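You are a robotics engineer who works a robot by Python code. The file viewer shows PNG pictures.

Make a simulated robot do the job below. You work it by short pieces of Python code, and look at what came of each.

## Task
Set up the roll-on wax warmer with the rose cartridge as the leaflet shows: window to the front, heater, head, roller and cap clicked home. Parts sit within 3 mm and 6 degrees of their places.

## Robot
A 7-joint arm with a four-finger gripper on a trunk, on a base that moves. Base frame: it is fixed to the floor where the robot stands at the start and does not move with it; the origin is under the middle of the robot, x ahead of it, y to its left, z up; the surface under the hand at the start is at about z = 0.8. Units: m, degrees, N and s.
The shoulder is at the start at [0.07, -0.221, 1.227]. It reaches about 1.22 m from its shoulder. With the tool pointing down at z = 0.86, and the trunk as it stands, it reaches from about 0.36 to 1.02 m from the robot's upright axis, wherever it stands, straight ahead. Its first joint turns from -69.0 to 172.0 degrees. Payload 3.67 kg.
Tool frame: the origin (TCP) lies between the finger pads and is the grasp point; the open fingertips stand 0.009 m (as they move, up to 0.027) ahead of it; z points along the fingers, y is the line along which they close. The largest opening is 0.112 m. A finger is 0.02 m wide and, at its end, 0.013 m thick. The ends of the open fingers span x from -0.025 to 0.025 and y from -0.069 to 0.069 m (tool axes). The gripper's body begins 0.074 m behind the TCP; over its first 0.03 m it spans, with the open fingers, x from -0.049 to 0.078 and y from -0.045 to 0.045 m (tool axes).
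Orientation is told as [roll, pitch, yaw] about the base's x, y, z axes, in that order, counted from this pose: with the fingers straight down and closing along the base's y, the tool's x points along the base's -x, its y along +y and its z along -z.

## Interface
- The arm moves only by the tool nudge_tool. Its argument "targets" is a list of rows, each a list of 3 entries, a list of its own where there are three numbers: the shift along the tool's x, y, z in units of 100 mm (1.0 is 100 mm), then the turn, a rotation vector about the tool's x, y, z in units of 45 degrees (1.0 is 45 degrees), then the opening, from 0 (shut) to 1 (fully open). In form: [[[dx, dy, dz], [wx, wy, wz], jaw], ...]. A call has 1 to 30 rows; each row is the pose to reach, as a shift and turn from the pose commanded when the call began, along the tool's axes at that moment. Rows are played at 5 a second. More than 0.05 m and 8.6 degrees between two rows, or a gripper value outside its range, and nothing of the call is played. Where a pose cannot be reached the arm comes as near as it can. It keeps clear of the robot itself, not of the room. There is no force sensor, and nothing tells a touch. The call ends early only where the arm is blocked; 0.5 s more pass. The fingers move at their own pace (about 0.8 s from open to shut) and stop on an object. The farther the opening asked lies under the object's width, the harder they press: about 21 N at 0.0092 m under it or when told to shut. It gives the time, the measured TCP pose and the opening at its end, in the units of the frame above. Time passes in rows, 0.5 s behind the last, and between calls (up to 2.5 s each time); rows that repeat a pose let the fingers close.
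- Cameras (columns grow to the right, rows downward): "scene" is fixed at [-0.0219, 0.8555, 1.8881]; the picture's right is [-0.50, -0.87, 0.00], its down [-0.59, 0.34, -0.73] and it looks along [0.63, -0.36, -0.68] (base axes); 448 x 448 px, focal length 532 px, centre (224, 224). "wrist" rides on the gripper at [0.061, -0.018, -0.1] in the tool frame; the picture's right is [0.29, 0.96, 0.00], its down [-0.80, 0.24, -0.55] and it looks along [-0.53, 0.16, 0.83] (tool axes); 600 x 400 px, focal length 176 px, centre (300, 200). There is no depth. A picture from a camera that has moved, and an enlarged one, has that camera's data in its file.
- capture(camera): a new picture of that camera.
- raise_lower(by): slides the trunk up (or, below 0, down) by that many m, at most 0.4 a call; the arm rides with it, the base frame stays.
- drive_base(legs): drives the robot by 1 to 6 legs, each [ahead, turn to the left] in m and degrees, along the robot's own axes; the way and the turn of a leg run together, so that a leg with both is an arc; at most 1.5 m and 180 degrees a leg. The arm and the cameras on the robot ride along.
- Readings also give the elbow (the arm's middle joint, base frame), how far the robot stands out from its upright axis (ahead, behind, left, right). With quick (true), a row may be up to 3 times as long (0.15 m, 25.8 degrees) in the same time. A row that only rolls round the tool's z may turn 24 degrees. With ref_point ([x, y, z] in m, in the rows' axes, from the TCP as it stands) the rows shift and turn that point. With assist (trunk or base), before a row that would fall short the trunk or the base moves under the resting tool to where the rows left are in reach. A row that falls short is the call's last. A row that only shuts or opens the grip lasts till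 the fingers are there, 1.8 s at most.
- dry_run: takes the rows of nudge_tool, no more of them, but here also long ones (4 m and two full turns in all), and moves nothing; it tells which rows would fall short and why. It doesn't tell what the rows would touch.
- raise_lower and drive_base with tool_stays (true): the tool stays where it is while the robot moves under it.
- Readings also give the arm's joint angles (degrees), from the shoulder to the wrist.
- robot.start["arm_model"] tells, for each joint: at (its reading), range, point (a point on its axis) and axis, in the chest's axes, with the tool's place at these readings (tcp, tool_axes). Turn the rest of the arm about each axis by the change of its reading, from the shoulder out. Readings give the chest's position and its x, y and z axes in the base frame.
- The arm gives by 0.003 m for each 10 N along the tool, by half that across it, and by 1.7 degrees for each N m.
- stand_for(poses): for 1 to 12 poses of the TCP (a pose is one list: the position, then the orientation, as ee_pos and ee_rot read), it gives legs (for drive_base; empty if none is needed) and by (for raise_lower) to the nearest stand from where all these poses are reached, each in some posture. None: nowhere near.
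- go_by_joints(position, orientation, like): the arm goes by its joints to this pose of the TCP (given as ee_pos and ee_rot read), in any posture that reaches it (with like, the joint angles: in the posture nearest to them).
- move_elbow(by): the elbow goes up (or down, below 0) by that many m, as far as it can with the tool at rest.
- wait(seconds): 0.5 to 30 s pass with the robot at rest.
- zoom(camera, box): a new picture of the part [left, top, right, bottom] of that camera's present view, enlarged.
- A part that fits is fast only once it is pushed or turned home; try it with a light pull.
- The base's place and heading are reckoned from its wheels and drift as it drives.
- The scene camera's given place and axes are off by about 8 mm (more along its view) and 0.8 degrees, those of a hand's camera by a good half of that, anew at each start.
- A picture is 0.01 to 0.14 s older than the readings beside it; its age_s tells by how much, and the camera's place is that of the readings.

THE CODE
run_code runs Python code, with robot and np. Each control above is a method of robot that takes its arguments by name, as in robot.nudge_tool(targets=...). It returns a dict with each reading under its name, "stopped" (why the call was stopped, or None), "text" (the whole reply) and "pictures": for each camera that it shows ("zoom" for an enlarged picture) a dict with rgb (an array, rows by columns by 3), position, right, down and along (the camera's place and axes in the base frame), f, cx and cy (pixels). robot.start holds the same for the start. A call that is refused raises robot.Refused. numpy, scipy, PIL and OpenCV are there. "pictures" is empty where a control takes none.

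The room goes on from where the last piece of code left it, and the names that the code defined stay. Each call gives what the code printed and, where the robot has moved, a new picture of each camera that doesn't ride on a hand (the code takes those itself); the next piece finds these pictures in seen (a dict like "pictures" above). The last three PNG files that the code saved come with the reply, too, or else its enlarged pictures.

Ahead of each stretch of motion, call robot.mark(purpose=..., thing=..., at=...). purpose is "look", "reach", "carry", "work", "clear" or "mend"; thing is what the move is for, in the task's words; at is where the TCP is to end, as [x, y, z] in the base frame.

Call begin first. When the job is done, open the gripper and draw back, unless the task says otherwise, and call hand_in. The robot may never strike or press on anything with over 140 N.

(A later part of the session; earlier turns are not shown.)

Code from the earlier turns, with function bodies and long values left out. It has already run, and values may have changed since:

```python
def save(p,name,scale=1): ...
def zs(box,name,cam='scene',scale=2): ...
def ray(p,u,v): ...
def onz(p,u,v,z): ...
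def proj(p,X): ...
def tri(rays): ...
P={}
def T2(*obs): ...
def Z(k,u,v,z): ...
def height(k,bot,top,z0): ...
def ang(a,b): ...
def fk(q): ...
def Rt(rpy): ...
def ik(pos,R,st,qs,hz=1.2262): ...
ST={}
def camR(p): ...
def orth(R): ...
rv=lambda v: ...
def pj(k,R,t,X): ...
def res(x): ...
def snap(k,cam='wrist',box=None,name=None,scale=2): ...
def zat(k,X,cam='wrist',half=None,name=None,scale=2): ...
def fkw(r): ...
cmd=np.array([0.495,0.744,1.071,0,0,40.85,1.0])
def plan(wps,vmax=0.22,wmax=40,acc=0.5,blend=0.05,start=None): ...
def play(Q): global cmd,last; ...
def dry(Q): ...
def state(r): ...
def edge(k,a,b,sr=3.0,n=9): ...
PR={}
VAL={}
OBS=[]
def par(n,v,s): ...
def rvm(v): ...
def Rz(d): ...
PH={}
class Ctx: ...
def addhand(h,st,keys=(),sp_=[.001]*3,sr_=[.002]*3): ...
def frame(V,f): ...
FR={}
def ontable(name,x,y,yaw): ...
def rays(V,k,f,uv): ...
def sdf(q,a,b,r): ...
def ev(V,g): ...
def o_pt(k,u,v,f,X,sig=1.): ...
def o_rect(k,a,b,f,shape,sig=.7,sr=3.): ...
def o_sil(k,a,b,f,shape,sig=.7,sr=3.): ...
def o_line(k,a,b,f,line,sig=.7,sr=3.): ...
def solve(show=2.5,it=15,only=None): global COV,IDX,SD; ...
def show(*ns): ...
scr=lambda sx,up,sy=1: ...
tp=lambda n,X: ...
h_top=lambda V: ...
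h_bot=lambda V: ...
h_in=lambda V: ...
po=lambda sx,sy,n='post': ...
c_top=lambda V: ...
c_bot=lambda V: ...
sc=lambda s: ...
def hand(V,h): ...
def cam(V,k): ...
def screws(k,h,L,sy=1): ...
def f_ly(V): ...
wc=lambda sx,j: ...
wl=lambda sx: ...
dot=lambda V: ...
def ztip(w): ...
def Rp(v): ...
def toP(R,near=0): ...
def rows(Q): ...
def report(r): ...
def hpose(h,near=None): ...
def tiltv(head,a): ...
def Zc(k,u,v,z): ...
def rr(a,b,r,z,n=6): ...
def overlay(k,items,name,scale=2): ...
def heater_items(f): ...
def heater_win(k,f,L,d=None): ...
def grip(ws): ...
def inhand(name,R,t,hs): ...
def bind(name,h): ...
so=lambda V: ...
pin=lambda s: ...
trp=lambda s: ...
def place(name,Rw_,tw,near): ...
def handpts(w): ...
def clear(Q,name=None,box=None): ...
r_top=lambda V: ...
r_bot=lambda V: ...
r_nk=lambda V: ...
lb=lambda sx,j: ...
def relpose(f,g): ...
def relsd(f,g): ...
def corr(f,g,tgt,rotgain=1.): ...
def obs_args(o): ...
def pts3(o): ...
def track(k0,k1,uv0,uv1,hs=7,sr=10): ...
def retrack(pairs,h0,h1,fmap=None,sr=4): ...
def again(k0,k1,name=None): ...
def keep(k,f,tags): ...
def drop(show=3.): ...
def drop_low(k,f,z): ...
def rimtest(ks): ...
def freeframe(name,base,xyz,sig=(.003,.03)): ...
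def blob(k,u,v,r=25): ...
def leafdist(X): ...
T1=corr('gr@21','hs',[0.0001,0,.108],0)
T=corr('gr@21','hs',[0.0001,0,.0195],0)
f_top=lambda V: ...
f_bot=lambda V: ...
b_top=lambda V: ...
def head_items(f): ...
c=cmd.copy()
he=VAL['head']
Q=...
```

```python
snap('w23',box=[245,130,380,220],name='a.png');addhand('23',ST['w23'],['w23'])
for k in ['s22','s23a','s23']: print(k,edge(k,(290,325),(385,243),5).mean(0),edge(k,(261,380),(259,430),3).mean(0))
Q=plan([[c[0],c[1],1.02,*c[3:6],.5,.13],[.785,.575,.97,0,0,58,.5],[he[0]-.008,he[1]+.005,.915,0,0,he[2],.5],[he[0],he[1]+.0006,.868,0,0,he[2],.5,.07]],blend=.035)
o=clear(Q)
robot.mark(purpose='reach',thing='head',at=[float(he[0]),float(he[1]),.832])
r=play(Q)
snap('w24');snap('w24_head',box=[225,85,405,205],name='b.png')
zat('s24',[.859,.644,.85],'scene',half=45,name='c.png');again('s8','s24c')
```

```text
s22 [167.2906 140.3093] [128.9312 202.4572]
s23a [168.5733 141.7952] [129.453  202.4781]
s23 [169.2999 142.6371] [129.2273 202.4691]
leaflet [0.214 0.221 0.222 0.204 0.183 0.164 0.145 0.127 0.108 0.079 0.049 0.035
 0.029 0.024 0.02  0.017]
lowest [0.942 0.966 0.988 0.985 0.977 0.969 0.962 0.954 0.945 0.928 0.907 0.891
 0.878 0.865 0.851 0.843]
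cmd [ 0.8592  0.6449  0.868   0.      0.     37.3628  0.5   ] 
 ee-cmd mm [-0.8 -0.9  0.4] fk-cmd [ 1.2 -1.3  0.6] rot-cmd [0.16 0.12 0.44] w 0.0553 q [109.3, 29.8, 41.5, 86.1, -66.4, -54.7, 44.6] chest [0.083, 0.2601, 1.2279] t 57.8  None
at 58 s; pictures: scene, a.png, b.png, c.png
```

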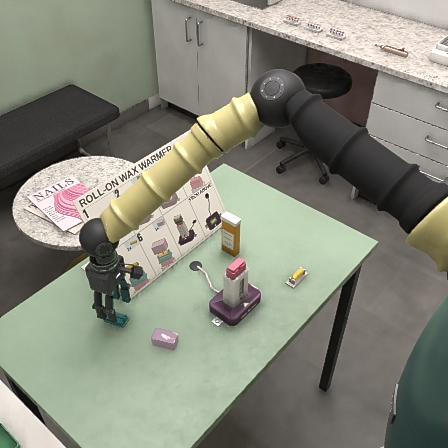

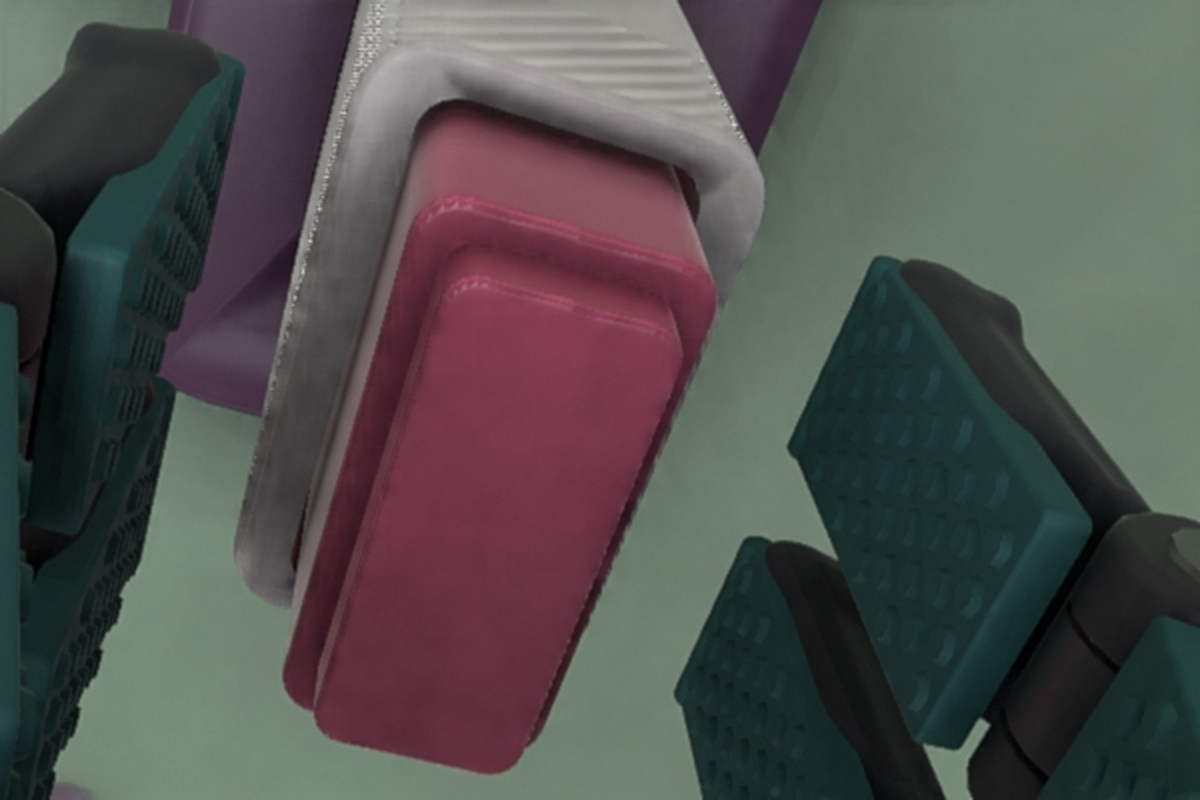

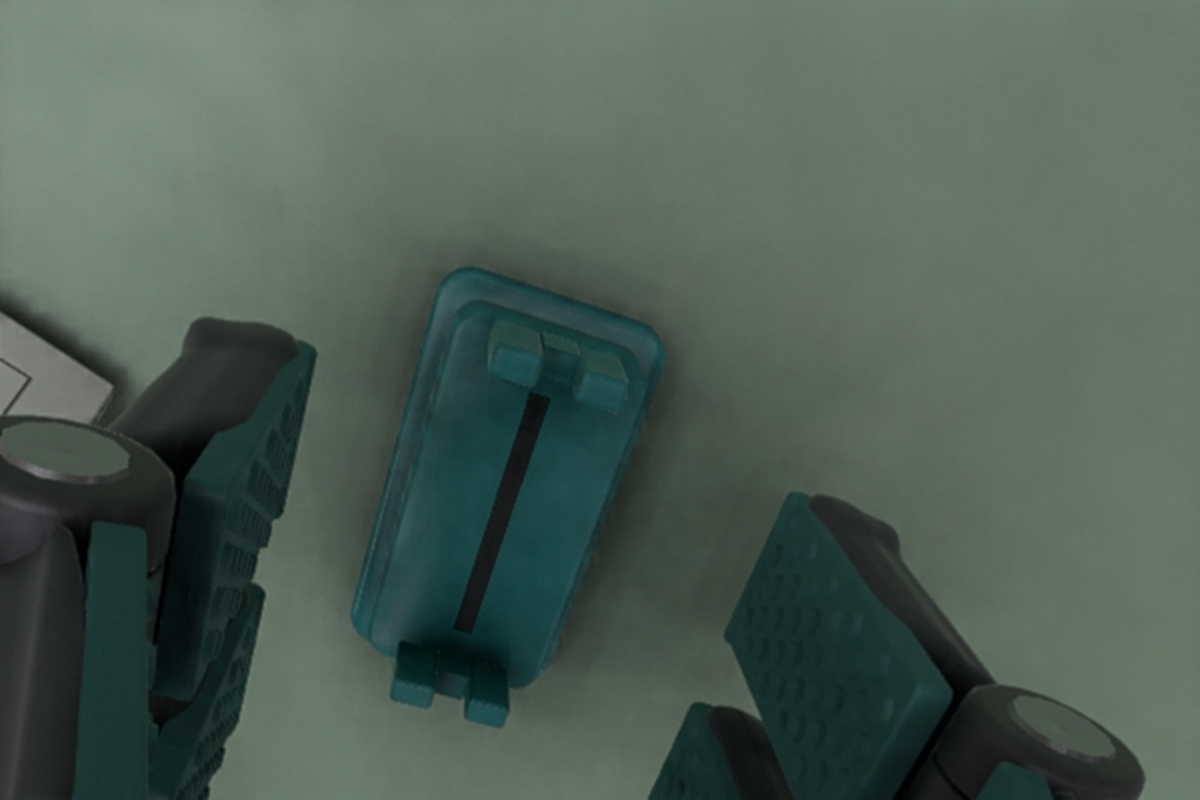

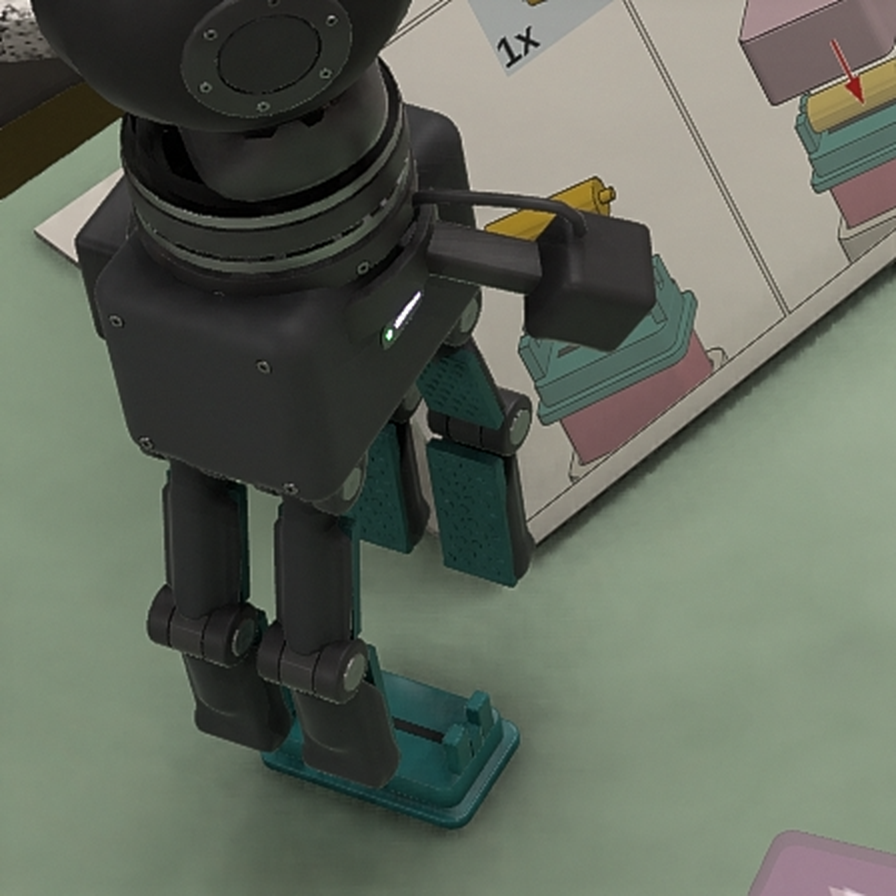

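```python
addhand('24',ST['w24'],['w24','w24_head'])
screws('s24','H24',[(116,321),(264,367),(146,443),(290,489)])
k='w24_head'
for u,v,sx,sy in [(529,393,-1,-1),(550,398,-1,1),(453,628,1,-1),(472,633,1,1)]: o_pt(k,u,v,'head',po(sx,sy,'slit'),1.)
for u,v,sx,sy in [(515,365,-1,-1),(600,391,-1,1),(411,692,1,-1),(485,711,1,1)]: o_pt(k,u,v,'head',po(sx,sy),1.5)
o_rect(k,(490,271),(640,319),'head',f_bot,1.5);o_rect(k,(435,300),(354,605),'head',f_bot,1.5);o_rect(k,(660,380),(610,510),'head',f_top,1.5)
for u,v,X in [(317,348,[.025,-1]),(283,516,[.005,-1]),(265,592,[-.005,-1]),(790,493,[.025,1]),(724,636,[.005,1]),(692,704,[-.005,1])]: o_pt(k,u,v,'H24',tp('tip16',X),2.5)
drop(2.6);solve(it=8);show('head','fl','hb','post','slit','zt');print(relpose('head','H24'));off=hpose('24')-cmd[:6];print(off)
he=VAL['head'];G=np.r_[he[:2],VAL['zt'][0]+.0048+.0265,0,0,he[2]];gc=G-off*[.7,.7,.7,1,1,1];print(gc)
robot.mark(purpose='reach',thing='head',at=list(map(float,G[:3])))
r=play(plan([[*gc,.45]],vmax=.05,acc=.15))
snap('w25_head',box=[225,100,405,220],name='b.png');again('s24','s25','c.png');addhand('25',ST['s25'],['w25_head'])
```

```text
dropped 1
iters 8 rms 0.5 864
head [ 0.859   0.6444 37.2834] +- [0.0004 0.0003 0.1598]
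fl [0.0596 0.0342 0.0053 0.0026] +- [0.0003 0.0003 0.0005 0.0007]
hb [0.054  0.0273 0.004 ] +- [0.002  0.0007 0.001 ]
post [0.025  0.0057 0.0248] +- [0.0001 0.0001 0.0003]
slit [0.0189 0.0015 0.0124] +- [0.0001 0.0001 0.0003]
zt [0.8002] +- [0.0005]
(array([0.    , 0.0004, 0.0677]), array([ 179.9029,   -0.0643, -179.4929]))
[ 0.0001 -0.001  -0.0001  0.1162  0.0077  0.4276]
[ 0.859   0.6451  0.8316 -0.1162 -0.0077 36.8557]
cmd [ 0.859   0.6451  0.8316 -0.1162 -0.0077 36.8557  0.45  ] 
 ee-cmd mm [-0.2 -0.3 -1.3] fk-cmd [ 0.  -0.5 -1.6] rot-cmd [ 0.22  0.21 -0.16] w 0.0505 q [106.6, 28.8, 40.8, 84.6, -66.8, -52.4, 45.3] chest [0.082, 0.2599, 1.2257] t 59.6  None
at 60 s; pictures: scene, b.png, c.png
```

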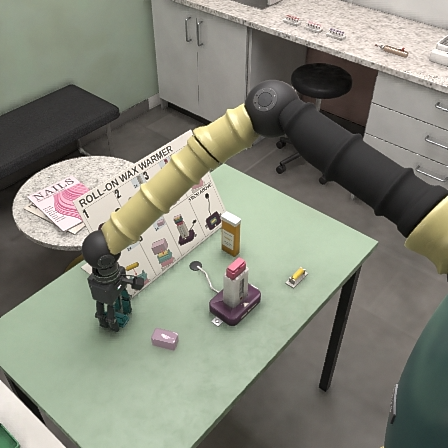

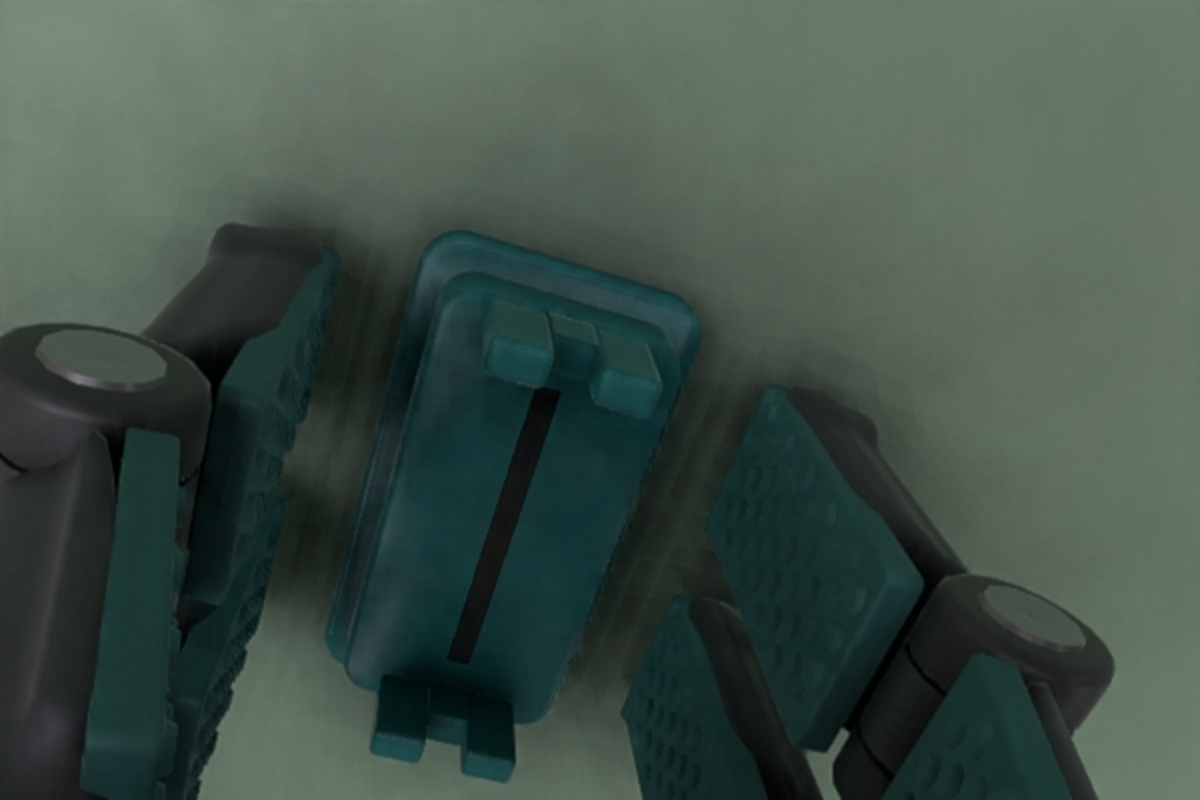

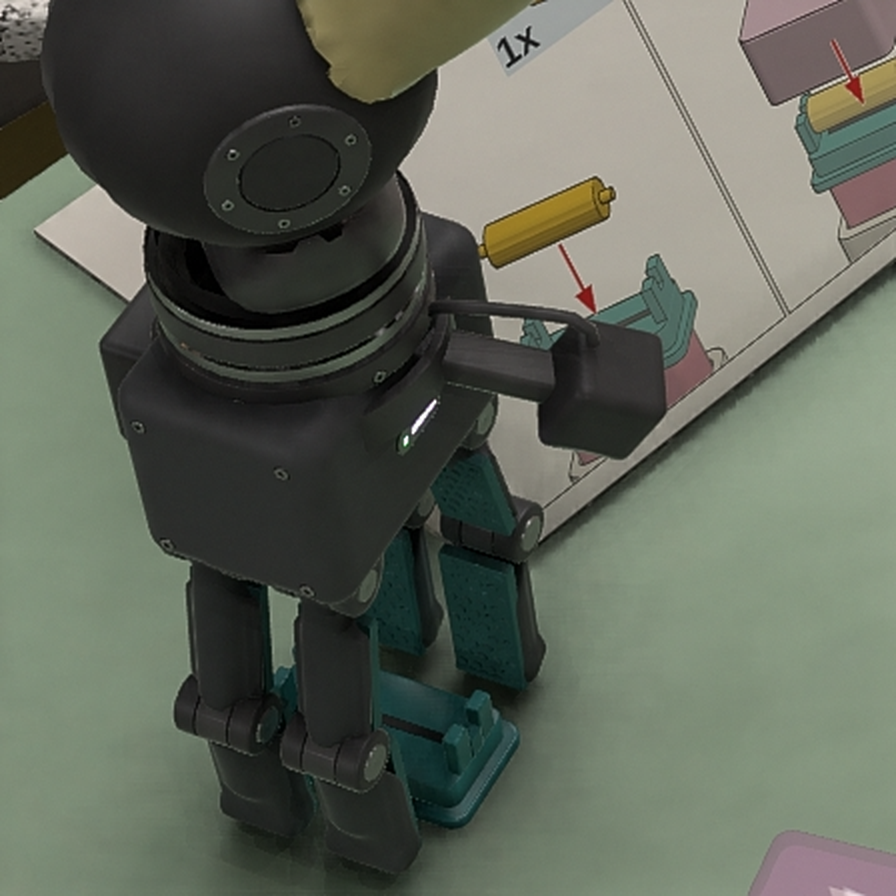

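```python
screws('s25','H25',[(138,427),(281,474),(166,545),(306,591)])
k='w25_head'
for u,v,sx,sy in [(535,388,-1,-1),(561,393,-1,1),(446,659,1,-1),(469,663,1,1)]: o_pt(k,u,v,'head',po(sx,sy,'slit'),1.)
for u,v,sx,sy in [(517,362,-1,-1),(626,393,-1,1),(396,745,1,-1),(487,766,1,1)]: o_pt(k,u,v,'head',po(sx,sy),1.5)
o_rect(k,(485,234),(670,293),'head',f_bot,1.5);o_rect(k,(414,275),(329,620),'head',f_bot,1.5)
solve(it=6);t_,a_=relpose('head','H25');print(t_,a_,'tips over table',t_[2]-.0265)
dz=max(0,.0043-(t_[2]-.0265));print('dz',dz)
c=cmd.copy();c[2]+=dz
r=play([[*c[:6],w/.112] for w in [.036,.027,.015]])
again('w25_head','w26_head','b.png');again('s24','s26','c.png');addhand('26',ST['s26'],['w26_head'])
```

```text
iters 6 rms 0.5 892
[ 0.0003 -0.      0.0307] [179.8363   0.0565 179.4983] tips over table 0.004190096538095267
dz 0.00010990346190473295
cmd [ 0.859   0.6451  0.8317 -0.1162 -0.0077 36.8557  0.1339] 
 ee-cmd mm [ 1.3 -0.7  0.1] fk-cmd [ 0.3 -0.7 -0.5] rot-cmd [ 0.1  -0.13 -0.06] w 0.0278 q [106.8, 28.7, 40.6, 84.7, -66.9, -52.4, 45.5] chest [0.0819, 0.2599, 1.2257] t 61.0  None
at 61 s; pictures: scene, b.png, c.png
```

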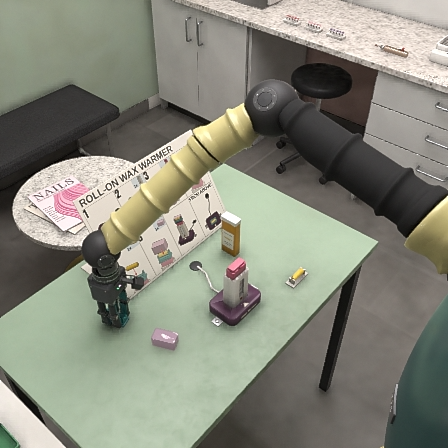

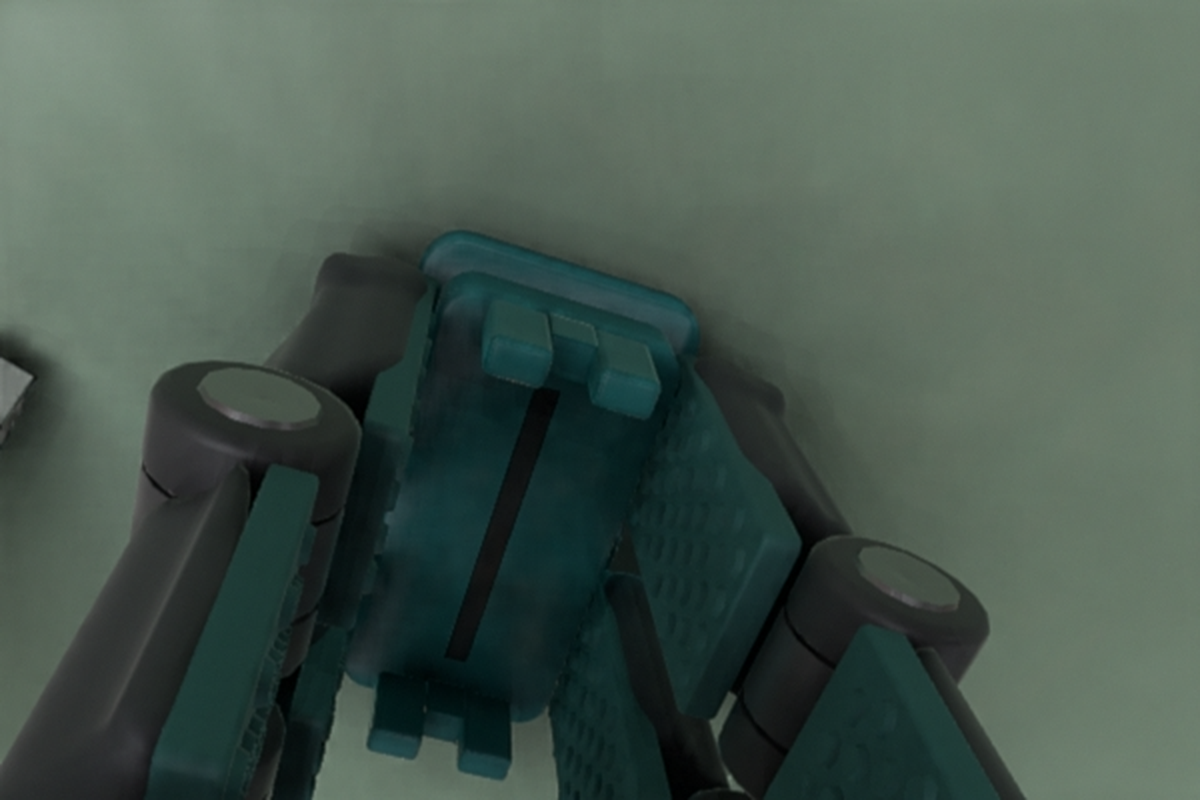

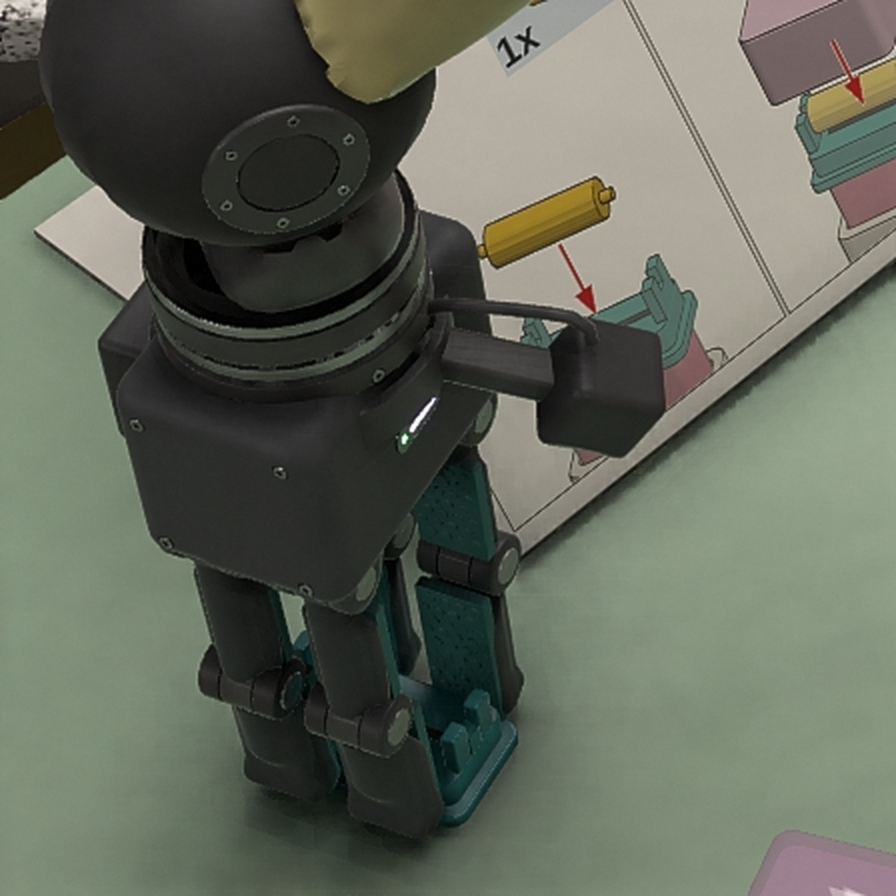

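```python
Rh,th=hand(VAL,'25');Rl,tl=frame(VAL,'head');inhand('gd',Rh.T@Rl,Rh.T@(tl-th),['26']);PR['gd']=(np.zeros(6),np.array([.001]*3+[.01]*3))
retrack([('w25_head','w26_head'),('s25','s26')],'25','26',fmap={'head':'gd@26'});drop(2.6)
freeframe('cs','hs',[0,0,.018],(.002,.01))
k='w23'
o_rect(k,(345,743),(480,773),'cs',r_nk,1.5);o_rect(k,(495,283),(655,327),'cs',r_nk,3);o_rect(k,(438,310),(322,670),'cs',r_nk,2,2);o_rect(k,(678,372),(535,725),'cs',r_nk,2,2)
o_rect(k,(485,205),(685,260),'cs',r_top,3);o_rect(k,(408,240),(290,650),'cs',r_top,2);o_rect(k,(710,330),(545,720),'cs',r_top,2)
o_rect(k,(480,104),(660,160),'hs',h_in,1.5);o_rect(k,(335,135),(238,530),'hs',h_top,3)
o_rect('s24c',(290,329),(395,236),'cs',r_nk,1);o_rect('s24c',(430,229),(470,252),'cs',r_nk,1);o_sil('s24c',(260,378),(259,425),'cs',r_top,1)
solve(it=6);show('cs','gd','rn','rd');overlay('s24c',[('cs',rr(*r_nk(VAL))),('cs',rr(*r_top(VAL)))],'a.png');overlay('w23',[('cs',rr(*r_nk(VAL))),('cs',rr(*r_top(VAL))),('hs',rr(*h_in(VAL)))],'b.png');save(P['s24c'],'c.png',2)
def heatertest(ks):
    for k in ks: print(k,np.round(np.r_[edge(k,(226,660),(226,730),4).mean(0),edge(k,(227,560),(226,600),4).mean(0),edge(k,(519,545),(516,650),4).mean(0),np.array(blob(k,441,712,12))/2],2))
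heatertest(['s16h','s22','s23','s24c'])
```

```text
iters 4 rms 0.99 22
iters 5 rms 1.22 26
  res 456 s26 H26 pt [311. 591.] [-3.5 -0.4]
  res 458 w26_head gd@26 rect [421. 276. 339. 620.] [-1.8 -3.4]
dropped 2
iters 6 rms 0.51 938
cs [-0.0006 -0.0002  0.0181  0.0014  0.0003  0.0015] +- [0.0009 0.0009 0.0005 0.008  0.0075 0.0055]
gd [-0.0001 -0.0001  0.0004  0.0024  0.0043  0.0052] +- [0.0003 0.0002 0.0006 0.0085 0.0071 0.0044]
rn [0.0447 0.019  0.0041 0.1243] +- [0.0004 0.0003 0.001  0.0003]
rd [0.0506 0.025  0.004  0.117 ] +- [0.0003 0.0002 0.0004 0.0006]
s16h [112.87 347.5  113.42 290.   258.75 298.75 220.79 355.6 ]
s22 [112.91 347.5  112.36 289.98 258.8  298.75 220.7  355.78]
s23 [112.93 347.5  113.45 290.   258.82 298.75 220.84 355.88]
s24c [112.87 347.5  113.36 290.   258.82 298.75 220.75 355.9 ]
at 61 s; pictures: a.png, b.png, c.png
```

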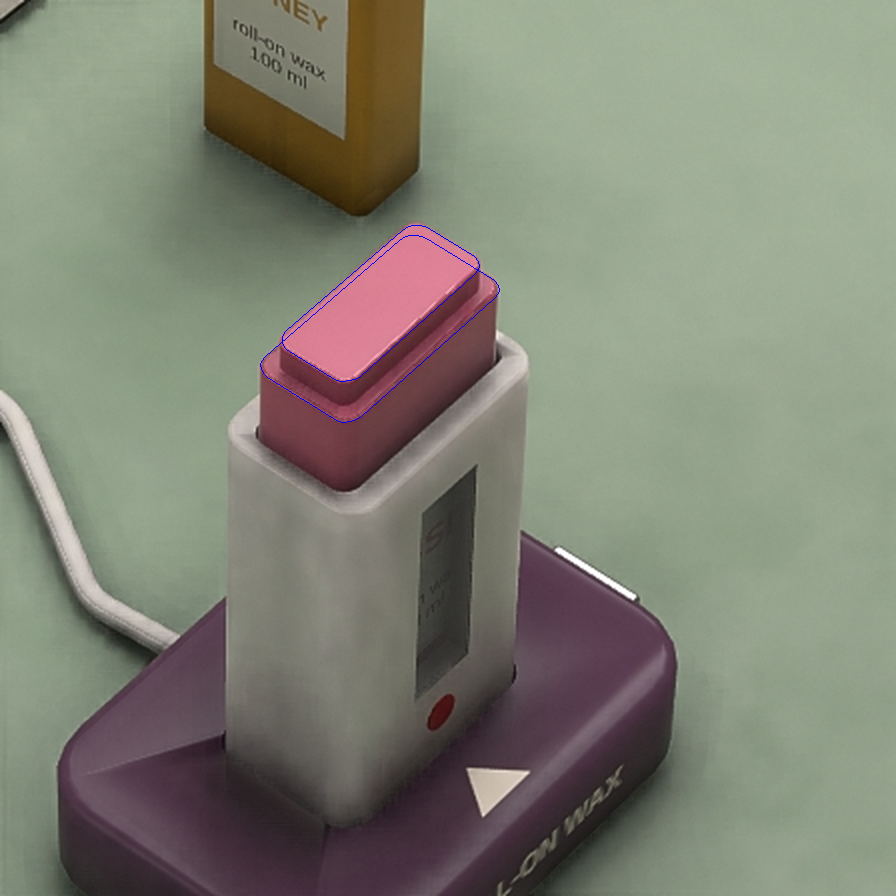

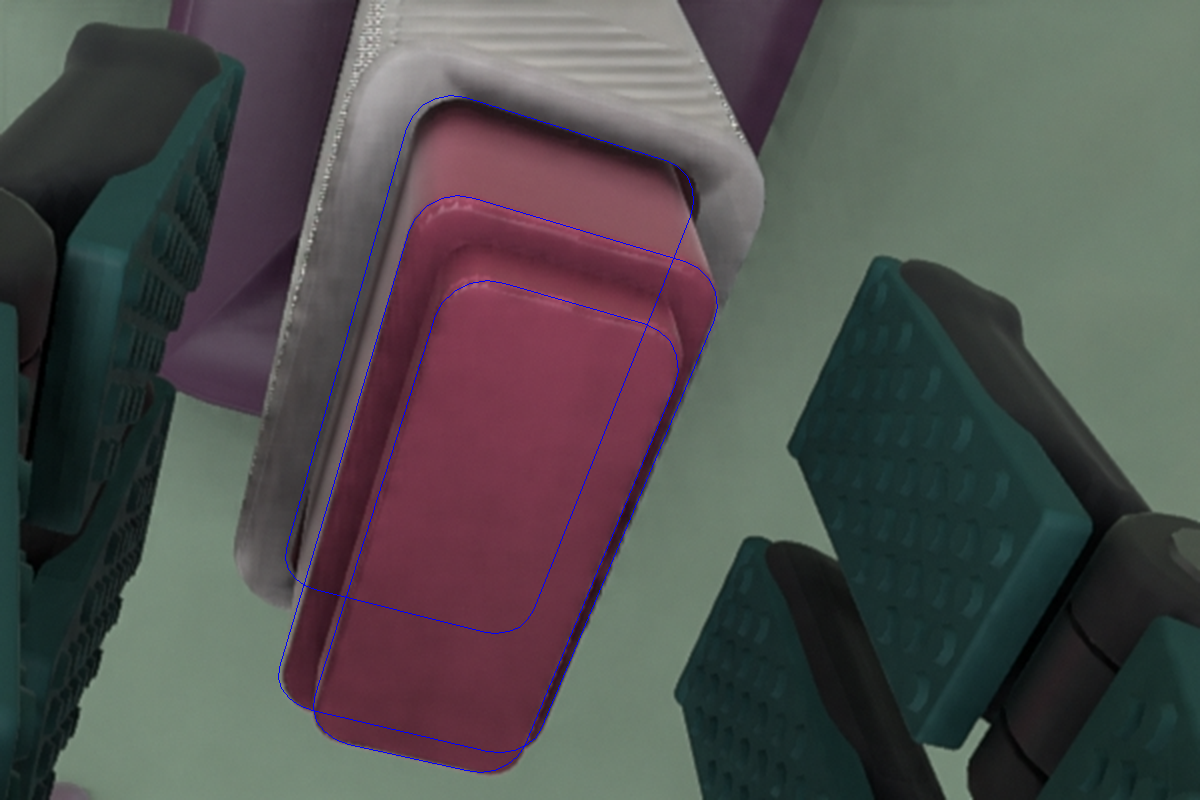

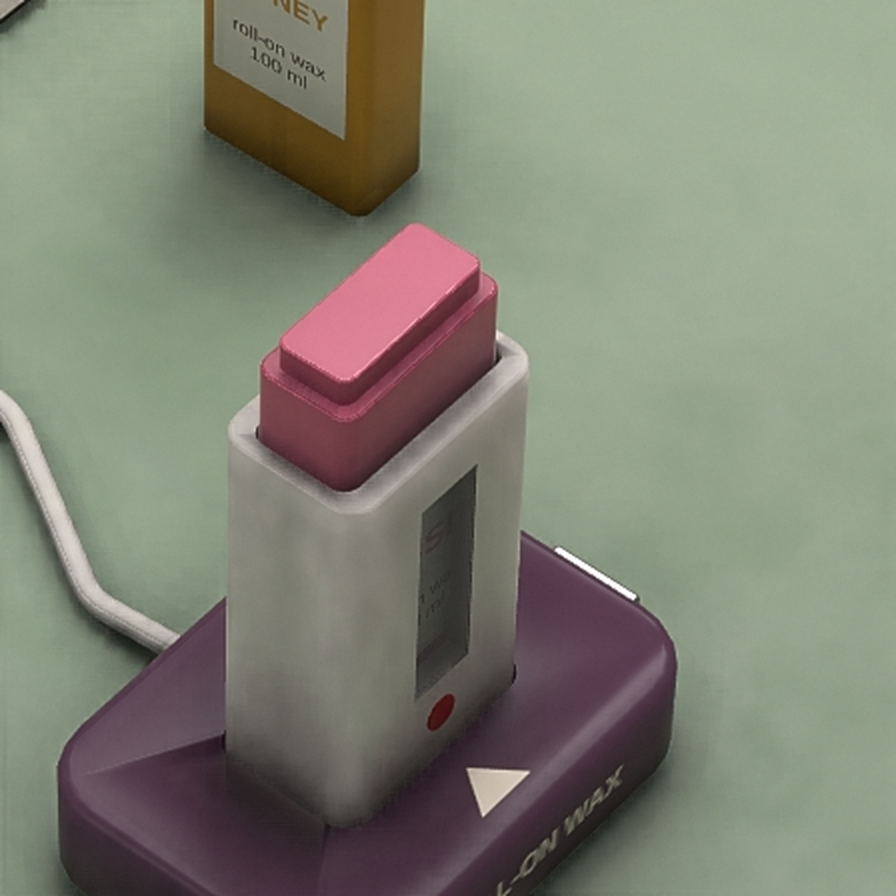

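```python
def flip(name,base): FR[name]=lambda V:(frame(V,base)[0]@Rz(180),frame(V,base)[1])
flip('cs2','cs');R_,t_=frame(VAL,'cs2');ntop=t_+R_@[0,0,VAL['rn'][3]]
T=place('gd',Rz(VAL['base'][2]),ntop+[0,0,.008],108);T[:3]+=[0,.0005,.0005];print(T);j=cmd[6]
Qc=plan([[cmd[0]-.006,cmd[1]+.004,.89,*cmd[3:6],j,.12],[.775,.56,.99,0,0,62,j],[T[0],T[1],1.03,*T[3:],j],[*T,j,.05]],blend=.035)
o=clear(Qc,'gd',rr(*f_bot(VAL)));d=dry(Qc)
if 'every row' in d['text']:
    robot.mark(purpose='carry',thing='head',at=list(map(float,T[:3]-[0,0,.016])))
    r=play(Qc)
    snap('w27');snap('w27_head',box=[245,105,380,195],name='b.png')
    zat('s27',[.742,.362,.985],'scene',half=37.4,name='c.png');addhand('27',ST['s27'],['w27','w27_head']);bind('gd','27')
```

```text
[  0.7411   0.3631   0.9963   0.0888   0.3455 107.8376]
leaflet [0.03  0.032 0.036 0.046 0.072 0.102 0.134 0.155 0.174 0.193 0.212 0.232
 0.246 0.249 0.247 0.244 0.242]
lowest [0.81  0.832 0.854 0.878 0.905 0.932 0.955 0.966 0.973 0.979 0.986 0.993
 0.997 0.991 0.982 0.973 0.966]
17 every row is in reach
cmd [  0.7411   0.3631   0.9963   0.0888   0.3455 107.8376   0.1339] 
 ee-cmd mm [ 1.2 -1.  -0.5] fk-cmd [ 1.6 -1.8 -0.6] rot-cmd [ 0.01  0.   -0.24] w 0.0278 q [136.1, 65.8, 34.8, 126.7, -82.3, -70.4, -15.9] chest [0.082, 0.2598, 1.2258] t 64.9  None
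at 65 s; pictures: scene, b.png, c.png
```

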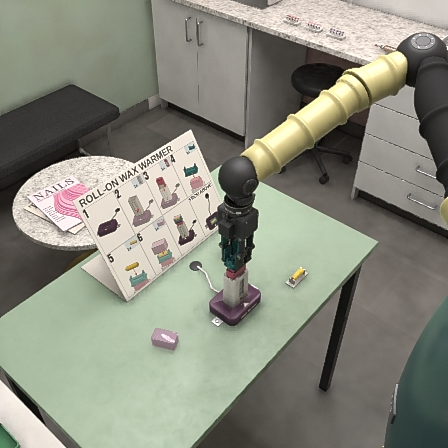

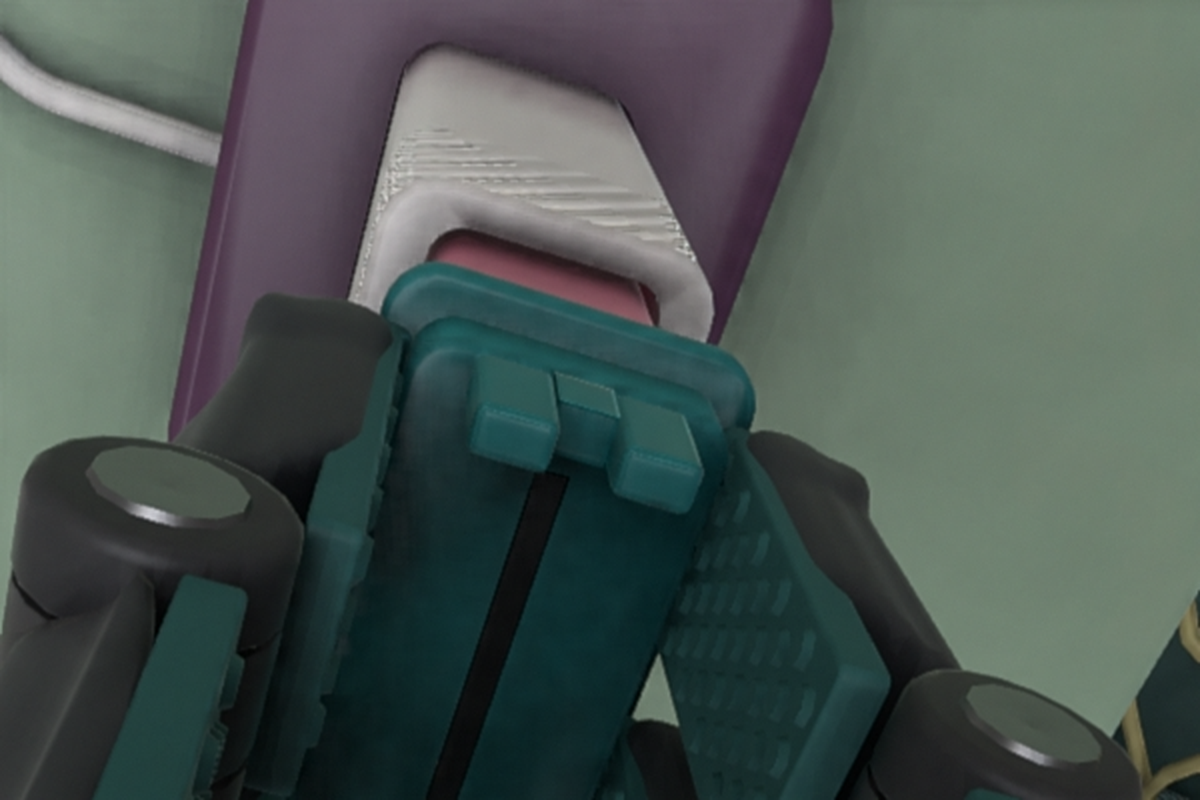

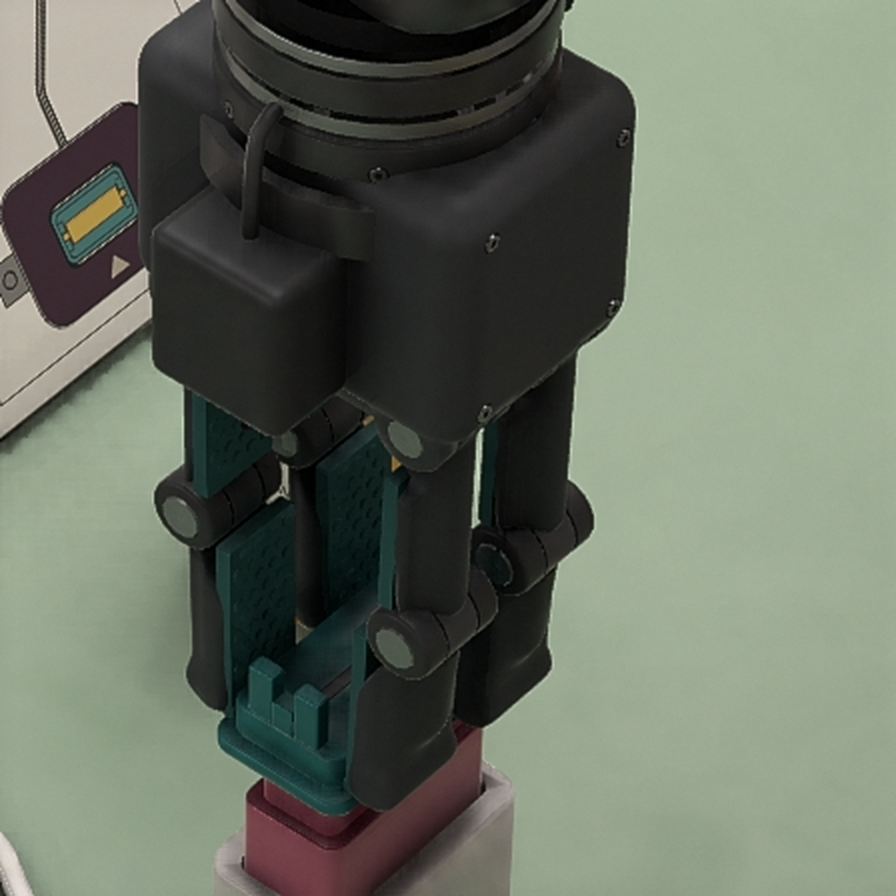

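```python
snap('w27_base',box=[255,60,355,127],name='a.png');PH['w27_base']='27'
f='gd@27';k='w27_head'
o_rect(k,(455,265),(705,343),f,f_bot,1.5);o_rect(k,(485,233),(635,281),'hs',h_in,1);o_rect(k,(398,85),(375,185),'base',so,2);o_rect(k,(470,48),(595,91),'base',so,2)
o_sil(k,(632,125),(690,240),'hs',h_top,1);o_rect(k,(375,230),(357,290),'hs',h_top,3)
o_pt(k,535,473,f,po(-1,-1,'slit'),1.5);o_pt(k,569,479,f,po(-1,1,'slit'),1.5);o_pt(k,512,439,f,po(-1,-1),2);o_pt(k,656,481,f,po(-1,1),2)
k='s27'
screws(k,'H27',[(492,242),(624,137),(485,413),(613,308)])
o_pt(k,264,664,f,po(1,-1),1);o_pt(k,310,692,f,po(1,1),1);o_rect(k,(228,753),(310,808),f,f_bot,1)
solve(it=6);print(relpose(f,'cs2'),relsd(f,'cs2'));print(hpose('27')-cmd[:6])
def neckoff(f):
    R1,t1=frame(VAL,f);R2,t2=frame(VAL,'cs2');return R2.T@(t1-t2)-[0,0,VAL['rn'][3]]
overlay('w27_base',[('base',po(-1,a,'tab')(VAL)) for a in(1,-1)]+[('base',sc(-1)(VAL))],'b.png')
```

```text
iters 4 rms 0.52 972
  res 404 w3_head head rect [159.  86. 375. 472.] [ 1.4 -2.6]
(array([-0.0013, -0.0012,  0.1324]), array([ 0.2235, -0.1883, -0.5436])) [0.0003 0.0004 0.0006 0.6372 0.5519 0.3862]
[ 0.0016 -0.0015 -0.0003  0.039  -0.0339 -0.2686]
at 65 s; pictures: a.png, b.png
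```

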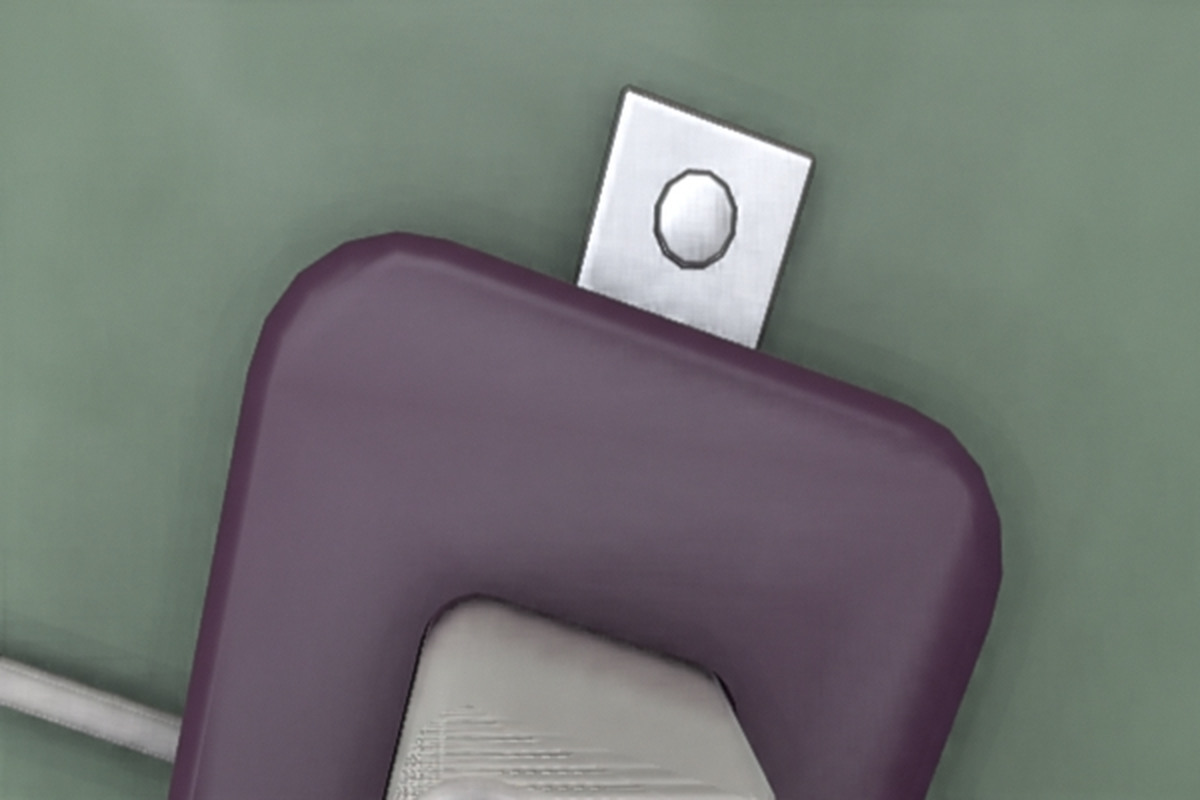

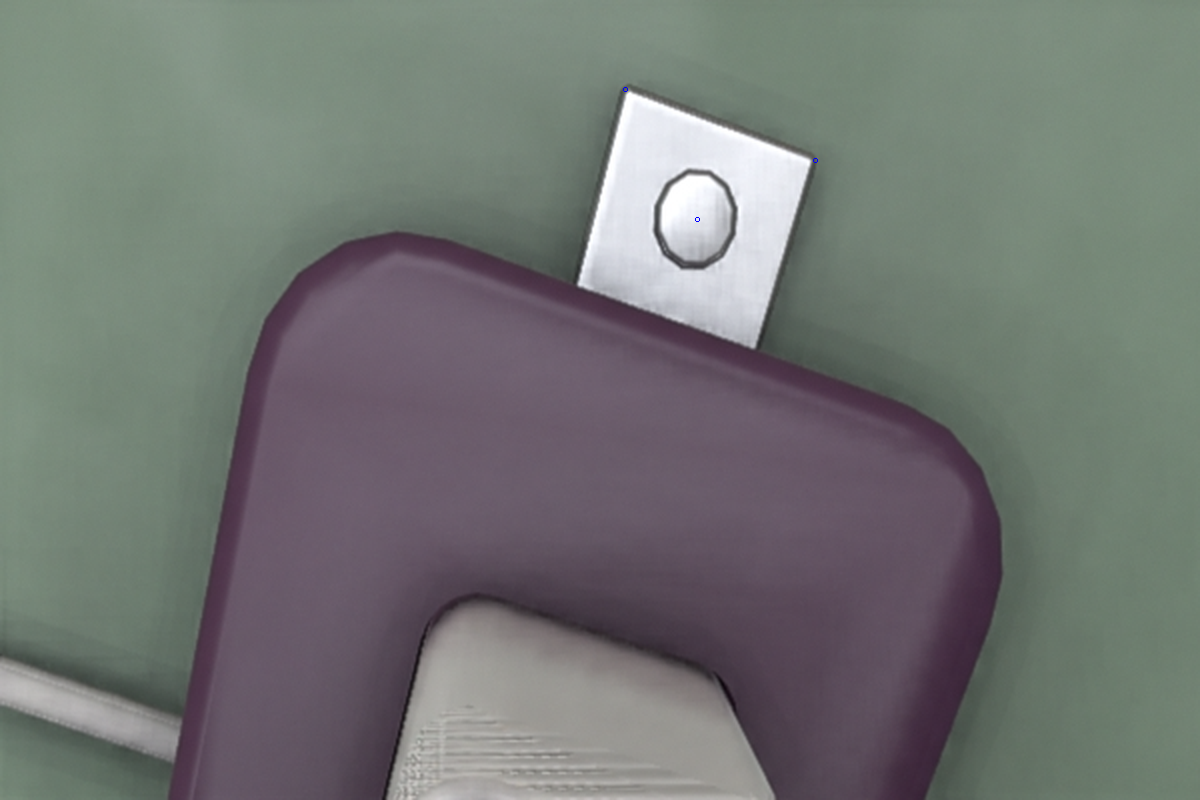

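```python
k='w27_base';o_pt(k,626,87,'base',po(-1,-1,'tab'),1.5);o_pt(k,816,159,'base',po(-1,1,'tab'),1.5);o_pt(k,696,219,'base',sc(-1),1.5)
solve(it=3);t_=relpose('gd@27','cs2')[0]
T=corr('gd@27','cs2',[t_[0]*.5,t_[1]*.5,VAL['rn'][3]+.0017],0);T[5]+=.3;print(T)
robot.mark(purpose='carry',thing='head',at=list(map(float,T[:3]-[0,0,.009])))
r=play(plan([[*T,cmd[6]]],vmax=.015,acc=.1))
def remeasure(n0,n1,sufs,**kw):
    prs=[]
    for s_ in sufs:
        k0,k1=s_%n0,s_%n1;again(k0,k1);prs.append((k0,k1))
    addhand(n1,ST[prs[0][1]],[b for a,b in prs if b[0]=='w'],**kw);retrack(prs,n0,n1,sr=2.5);drop(2.8);solve(only=['H'+n1]);print('hand-cmd',hpose(n1)-cmd[:6])
remeasure('27','28',['s%s','w%s_head','w%s_base']);print(relpose('gd@28','cs2'));save(P['w28_head'],'a.png',2);save(P['s28'],'b.png',2)
```

```text
iters 3 rms 0.52 978
  res 404 w3_head head rect [159.  86. 375. 472.] [ 1.5 -2.6]
[  0.7403   0.3635   0.99     0.0888   0.3455 108.1376]
cmd [  0.7403   0.3635   0.99     0.0888   0.3455 108.1376   0.1339] 
 ee-cmd mm [ 0.9 -1.1  0.6] fk-cmd [ 0. -1. -0.] rot-cmd [ 0.23 -0.03  0.06] w 0.0278 q [135.6, 65.5, 34.6, 126.9, -82.7, -69.7, -16.0] chest [0.0822, 0.2596, 1.2258] t 65.6  None
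iters 4 rms 2.56 26
iters 3 rms 2.12 40
  res 490 s28 H28 pt [622. 176.] [  0.6 -11.3]
  res 501 w28_base base pt [695. 213.] [ 2.2 -4.3]
dropped 2
iters 3 rms 0.86 36
hand-cmd [ 0.0008 -0.0008  0.001   0.1282  0.0075 -0.0164]
(array([ 0.0003, -0.0001,  0.1275]), array([ 0.2366, -0.2889,  0.0055]))
at 66 s; pictures: scene, a.png, b.png
```

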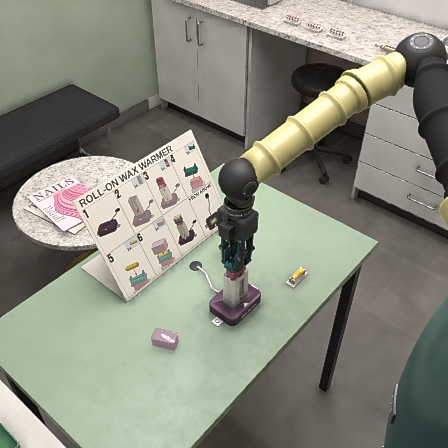

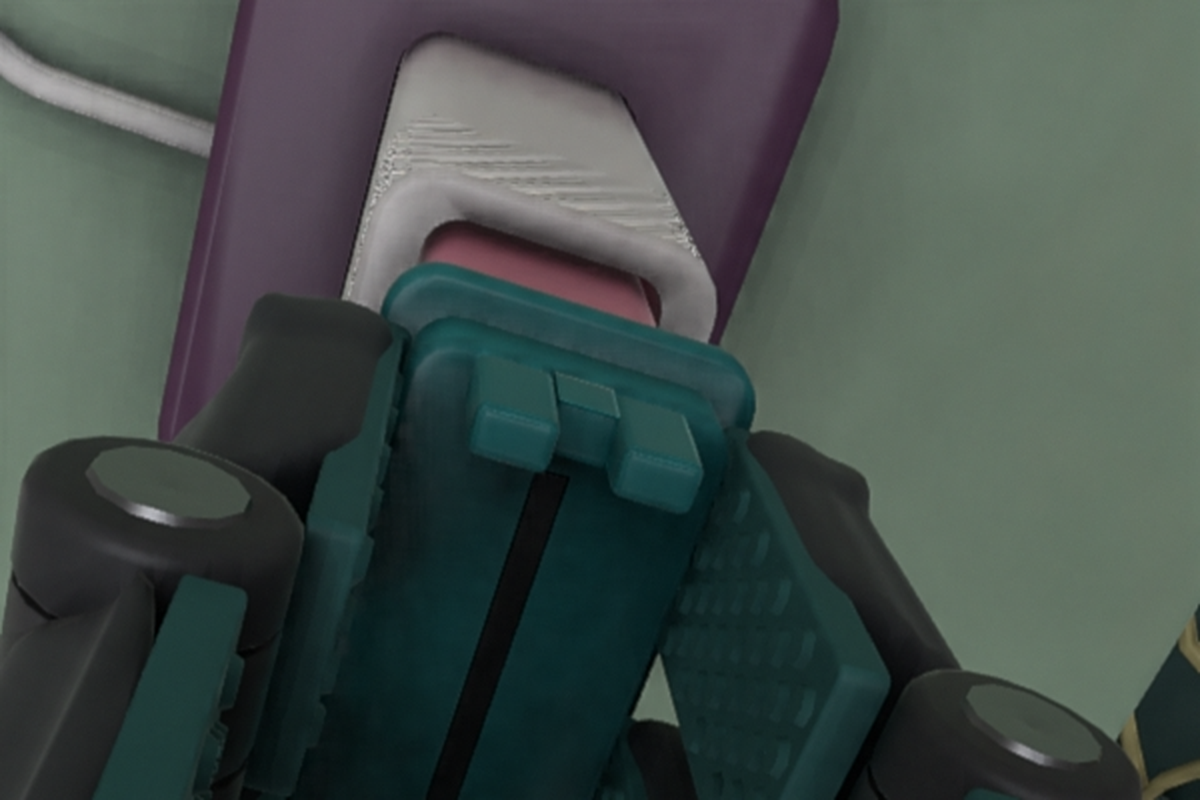

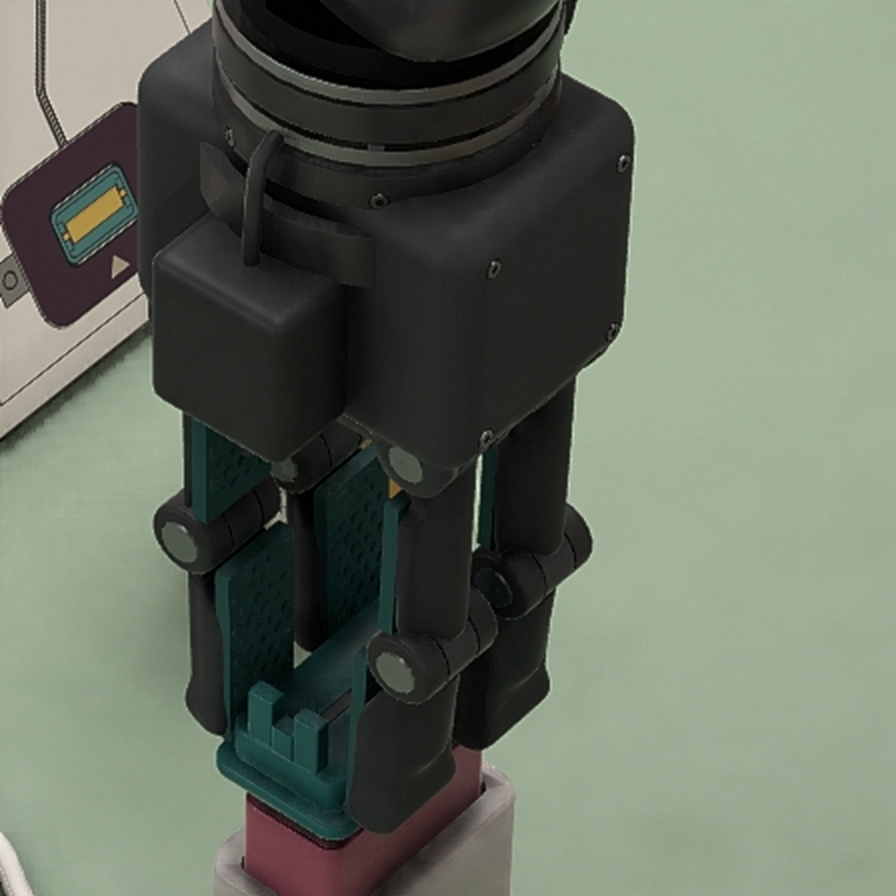

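```python
T=corr('gd@28','cs2',[0.0001,0,.1148],0);print(T)
robot.mark(purpose='work',thing='head',at=list(map(float,T[:3])))
r=play(plan([[*T,cmd[6]]],vmax=.015,acc=.1))
remeasure('28','29',['s%s','w%s_head','w%s_base']);print(relpose('gd@29','cs2'));save(P['w29_head'],'a.png',2);again('s8','s29c','b.png')
```

```text
[  0.7403   0.3633   0.9774   0.0888   0.3455 108.1376]
cmd [  0.7403   0.3633   0.9774   0.0888   0.3455 108.1376   0.1339] 
 ee-cmd mm [0.8 0.2 3.7] fk-cmd [ 0.1 -0.9  4. ] rot-cmd [ 0.17 -0.16 -0.14] w 0.0278 q [134.9, 65.1, 34.1, 126.9, -83.7, -68.8, -15.5] chest [0.0816, 0.2595, 1.2258] t 66.9  None
iters 3 rms 0.79 22
iters 3 rms 0.83 36
  res 514 w29_head gd@29 pt [523. 440.] [-2.7 -0.4]
dropped 0
iters 1 rms 0.83 36
  res 514 w29_head gd@29 pt [523. 440.] [-2.7 -0.4]
hand-cmd [ 0.0008 -0.0008  0.0044  0.0315 -0.2112 -0.1636]
(array([ 0.    , -0.0001,  0.1181]), array([ 0.0592, -0.1285, -0.141 ]))
at 67 s; pictures: scene, a.png, b.png
```

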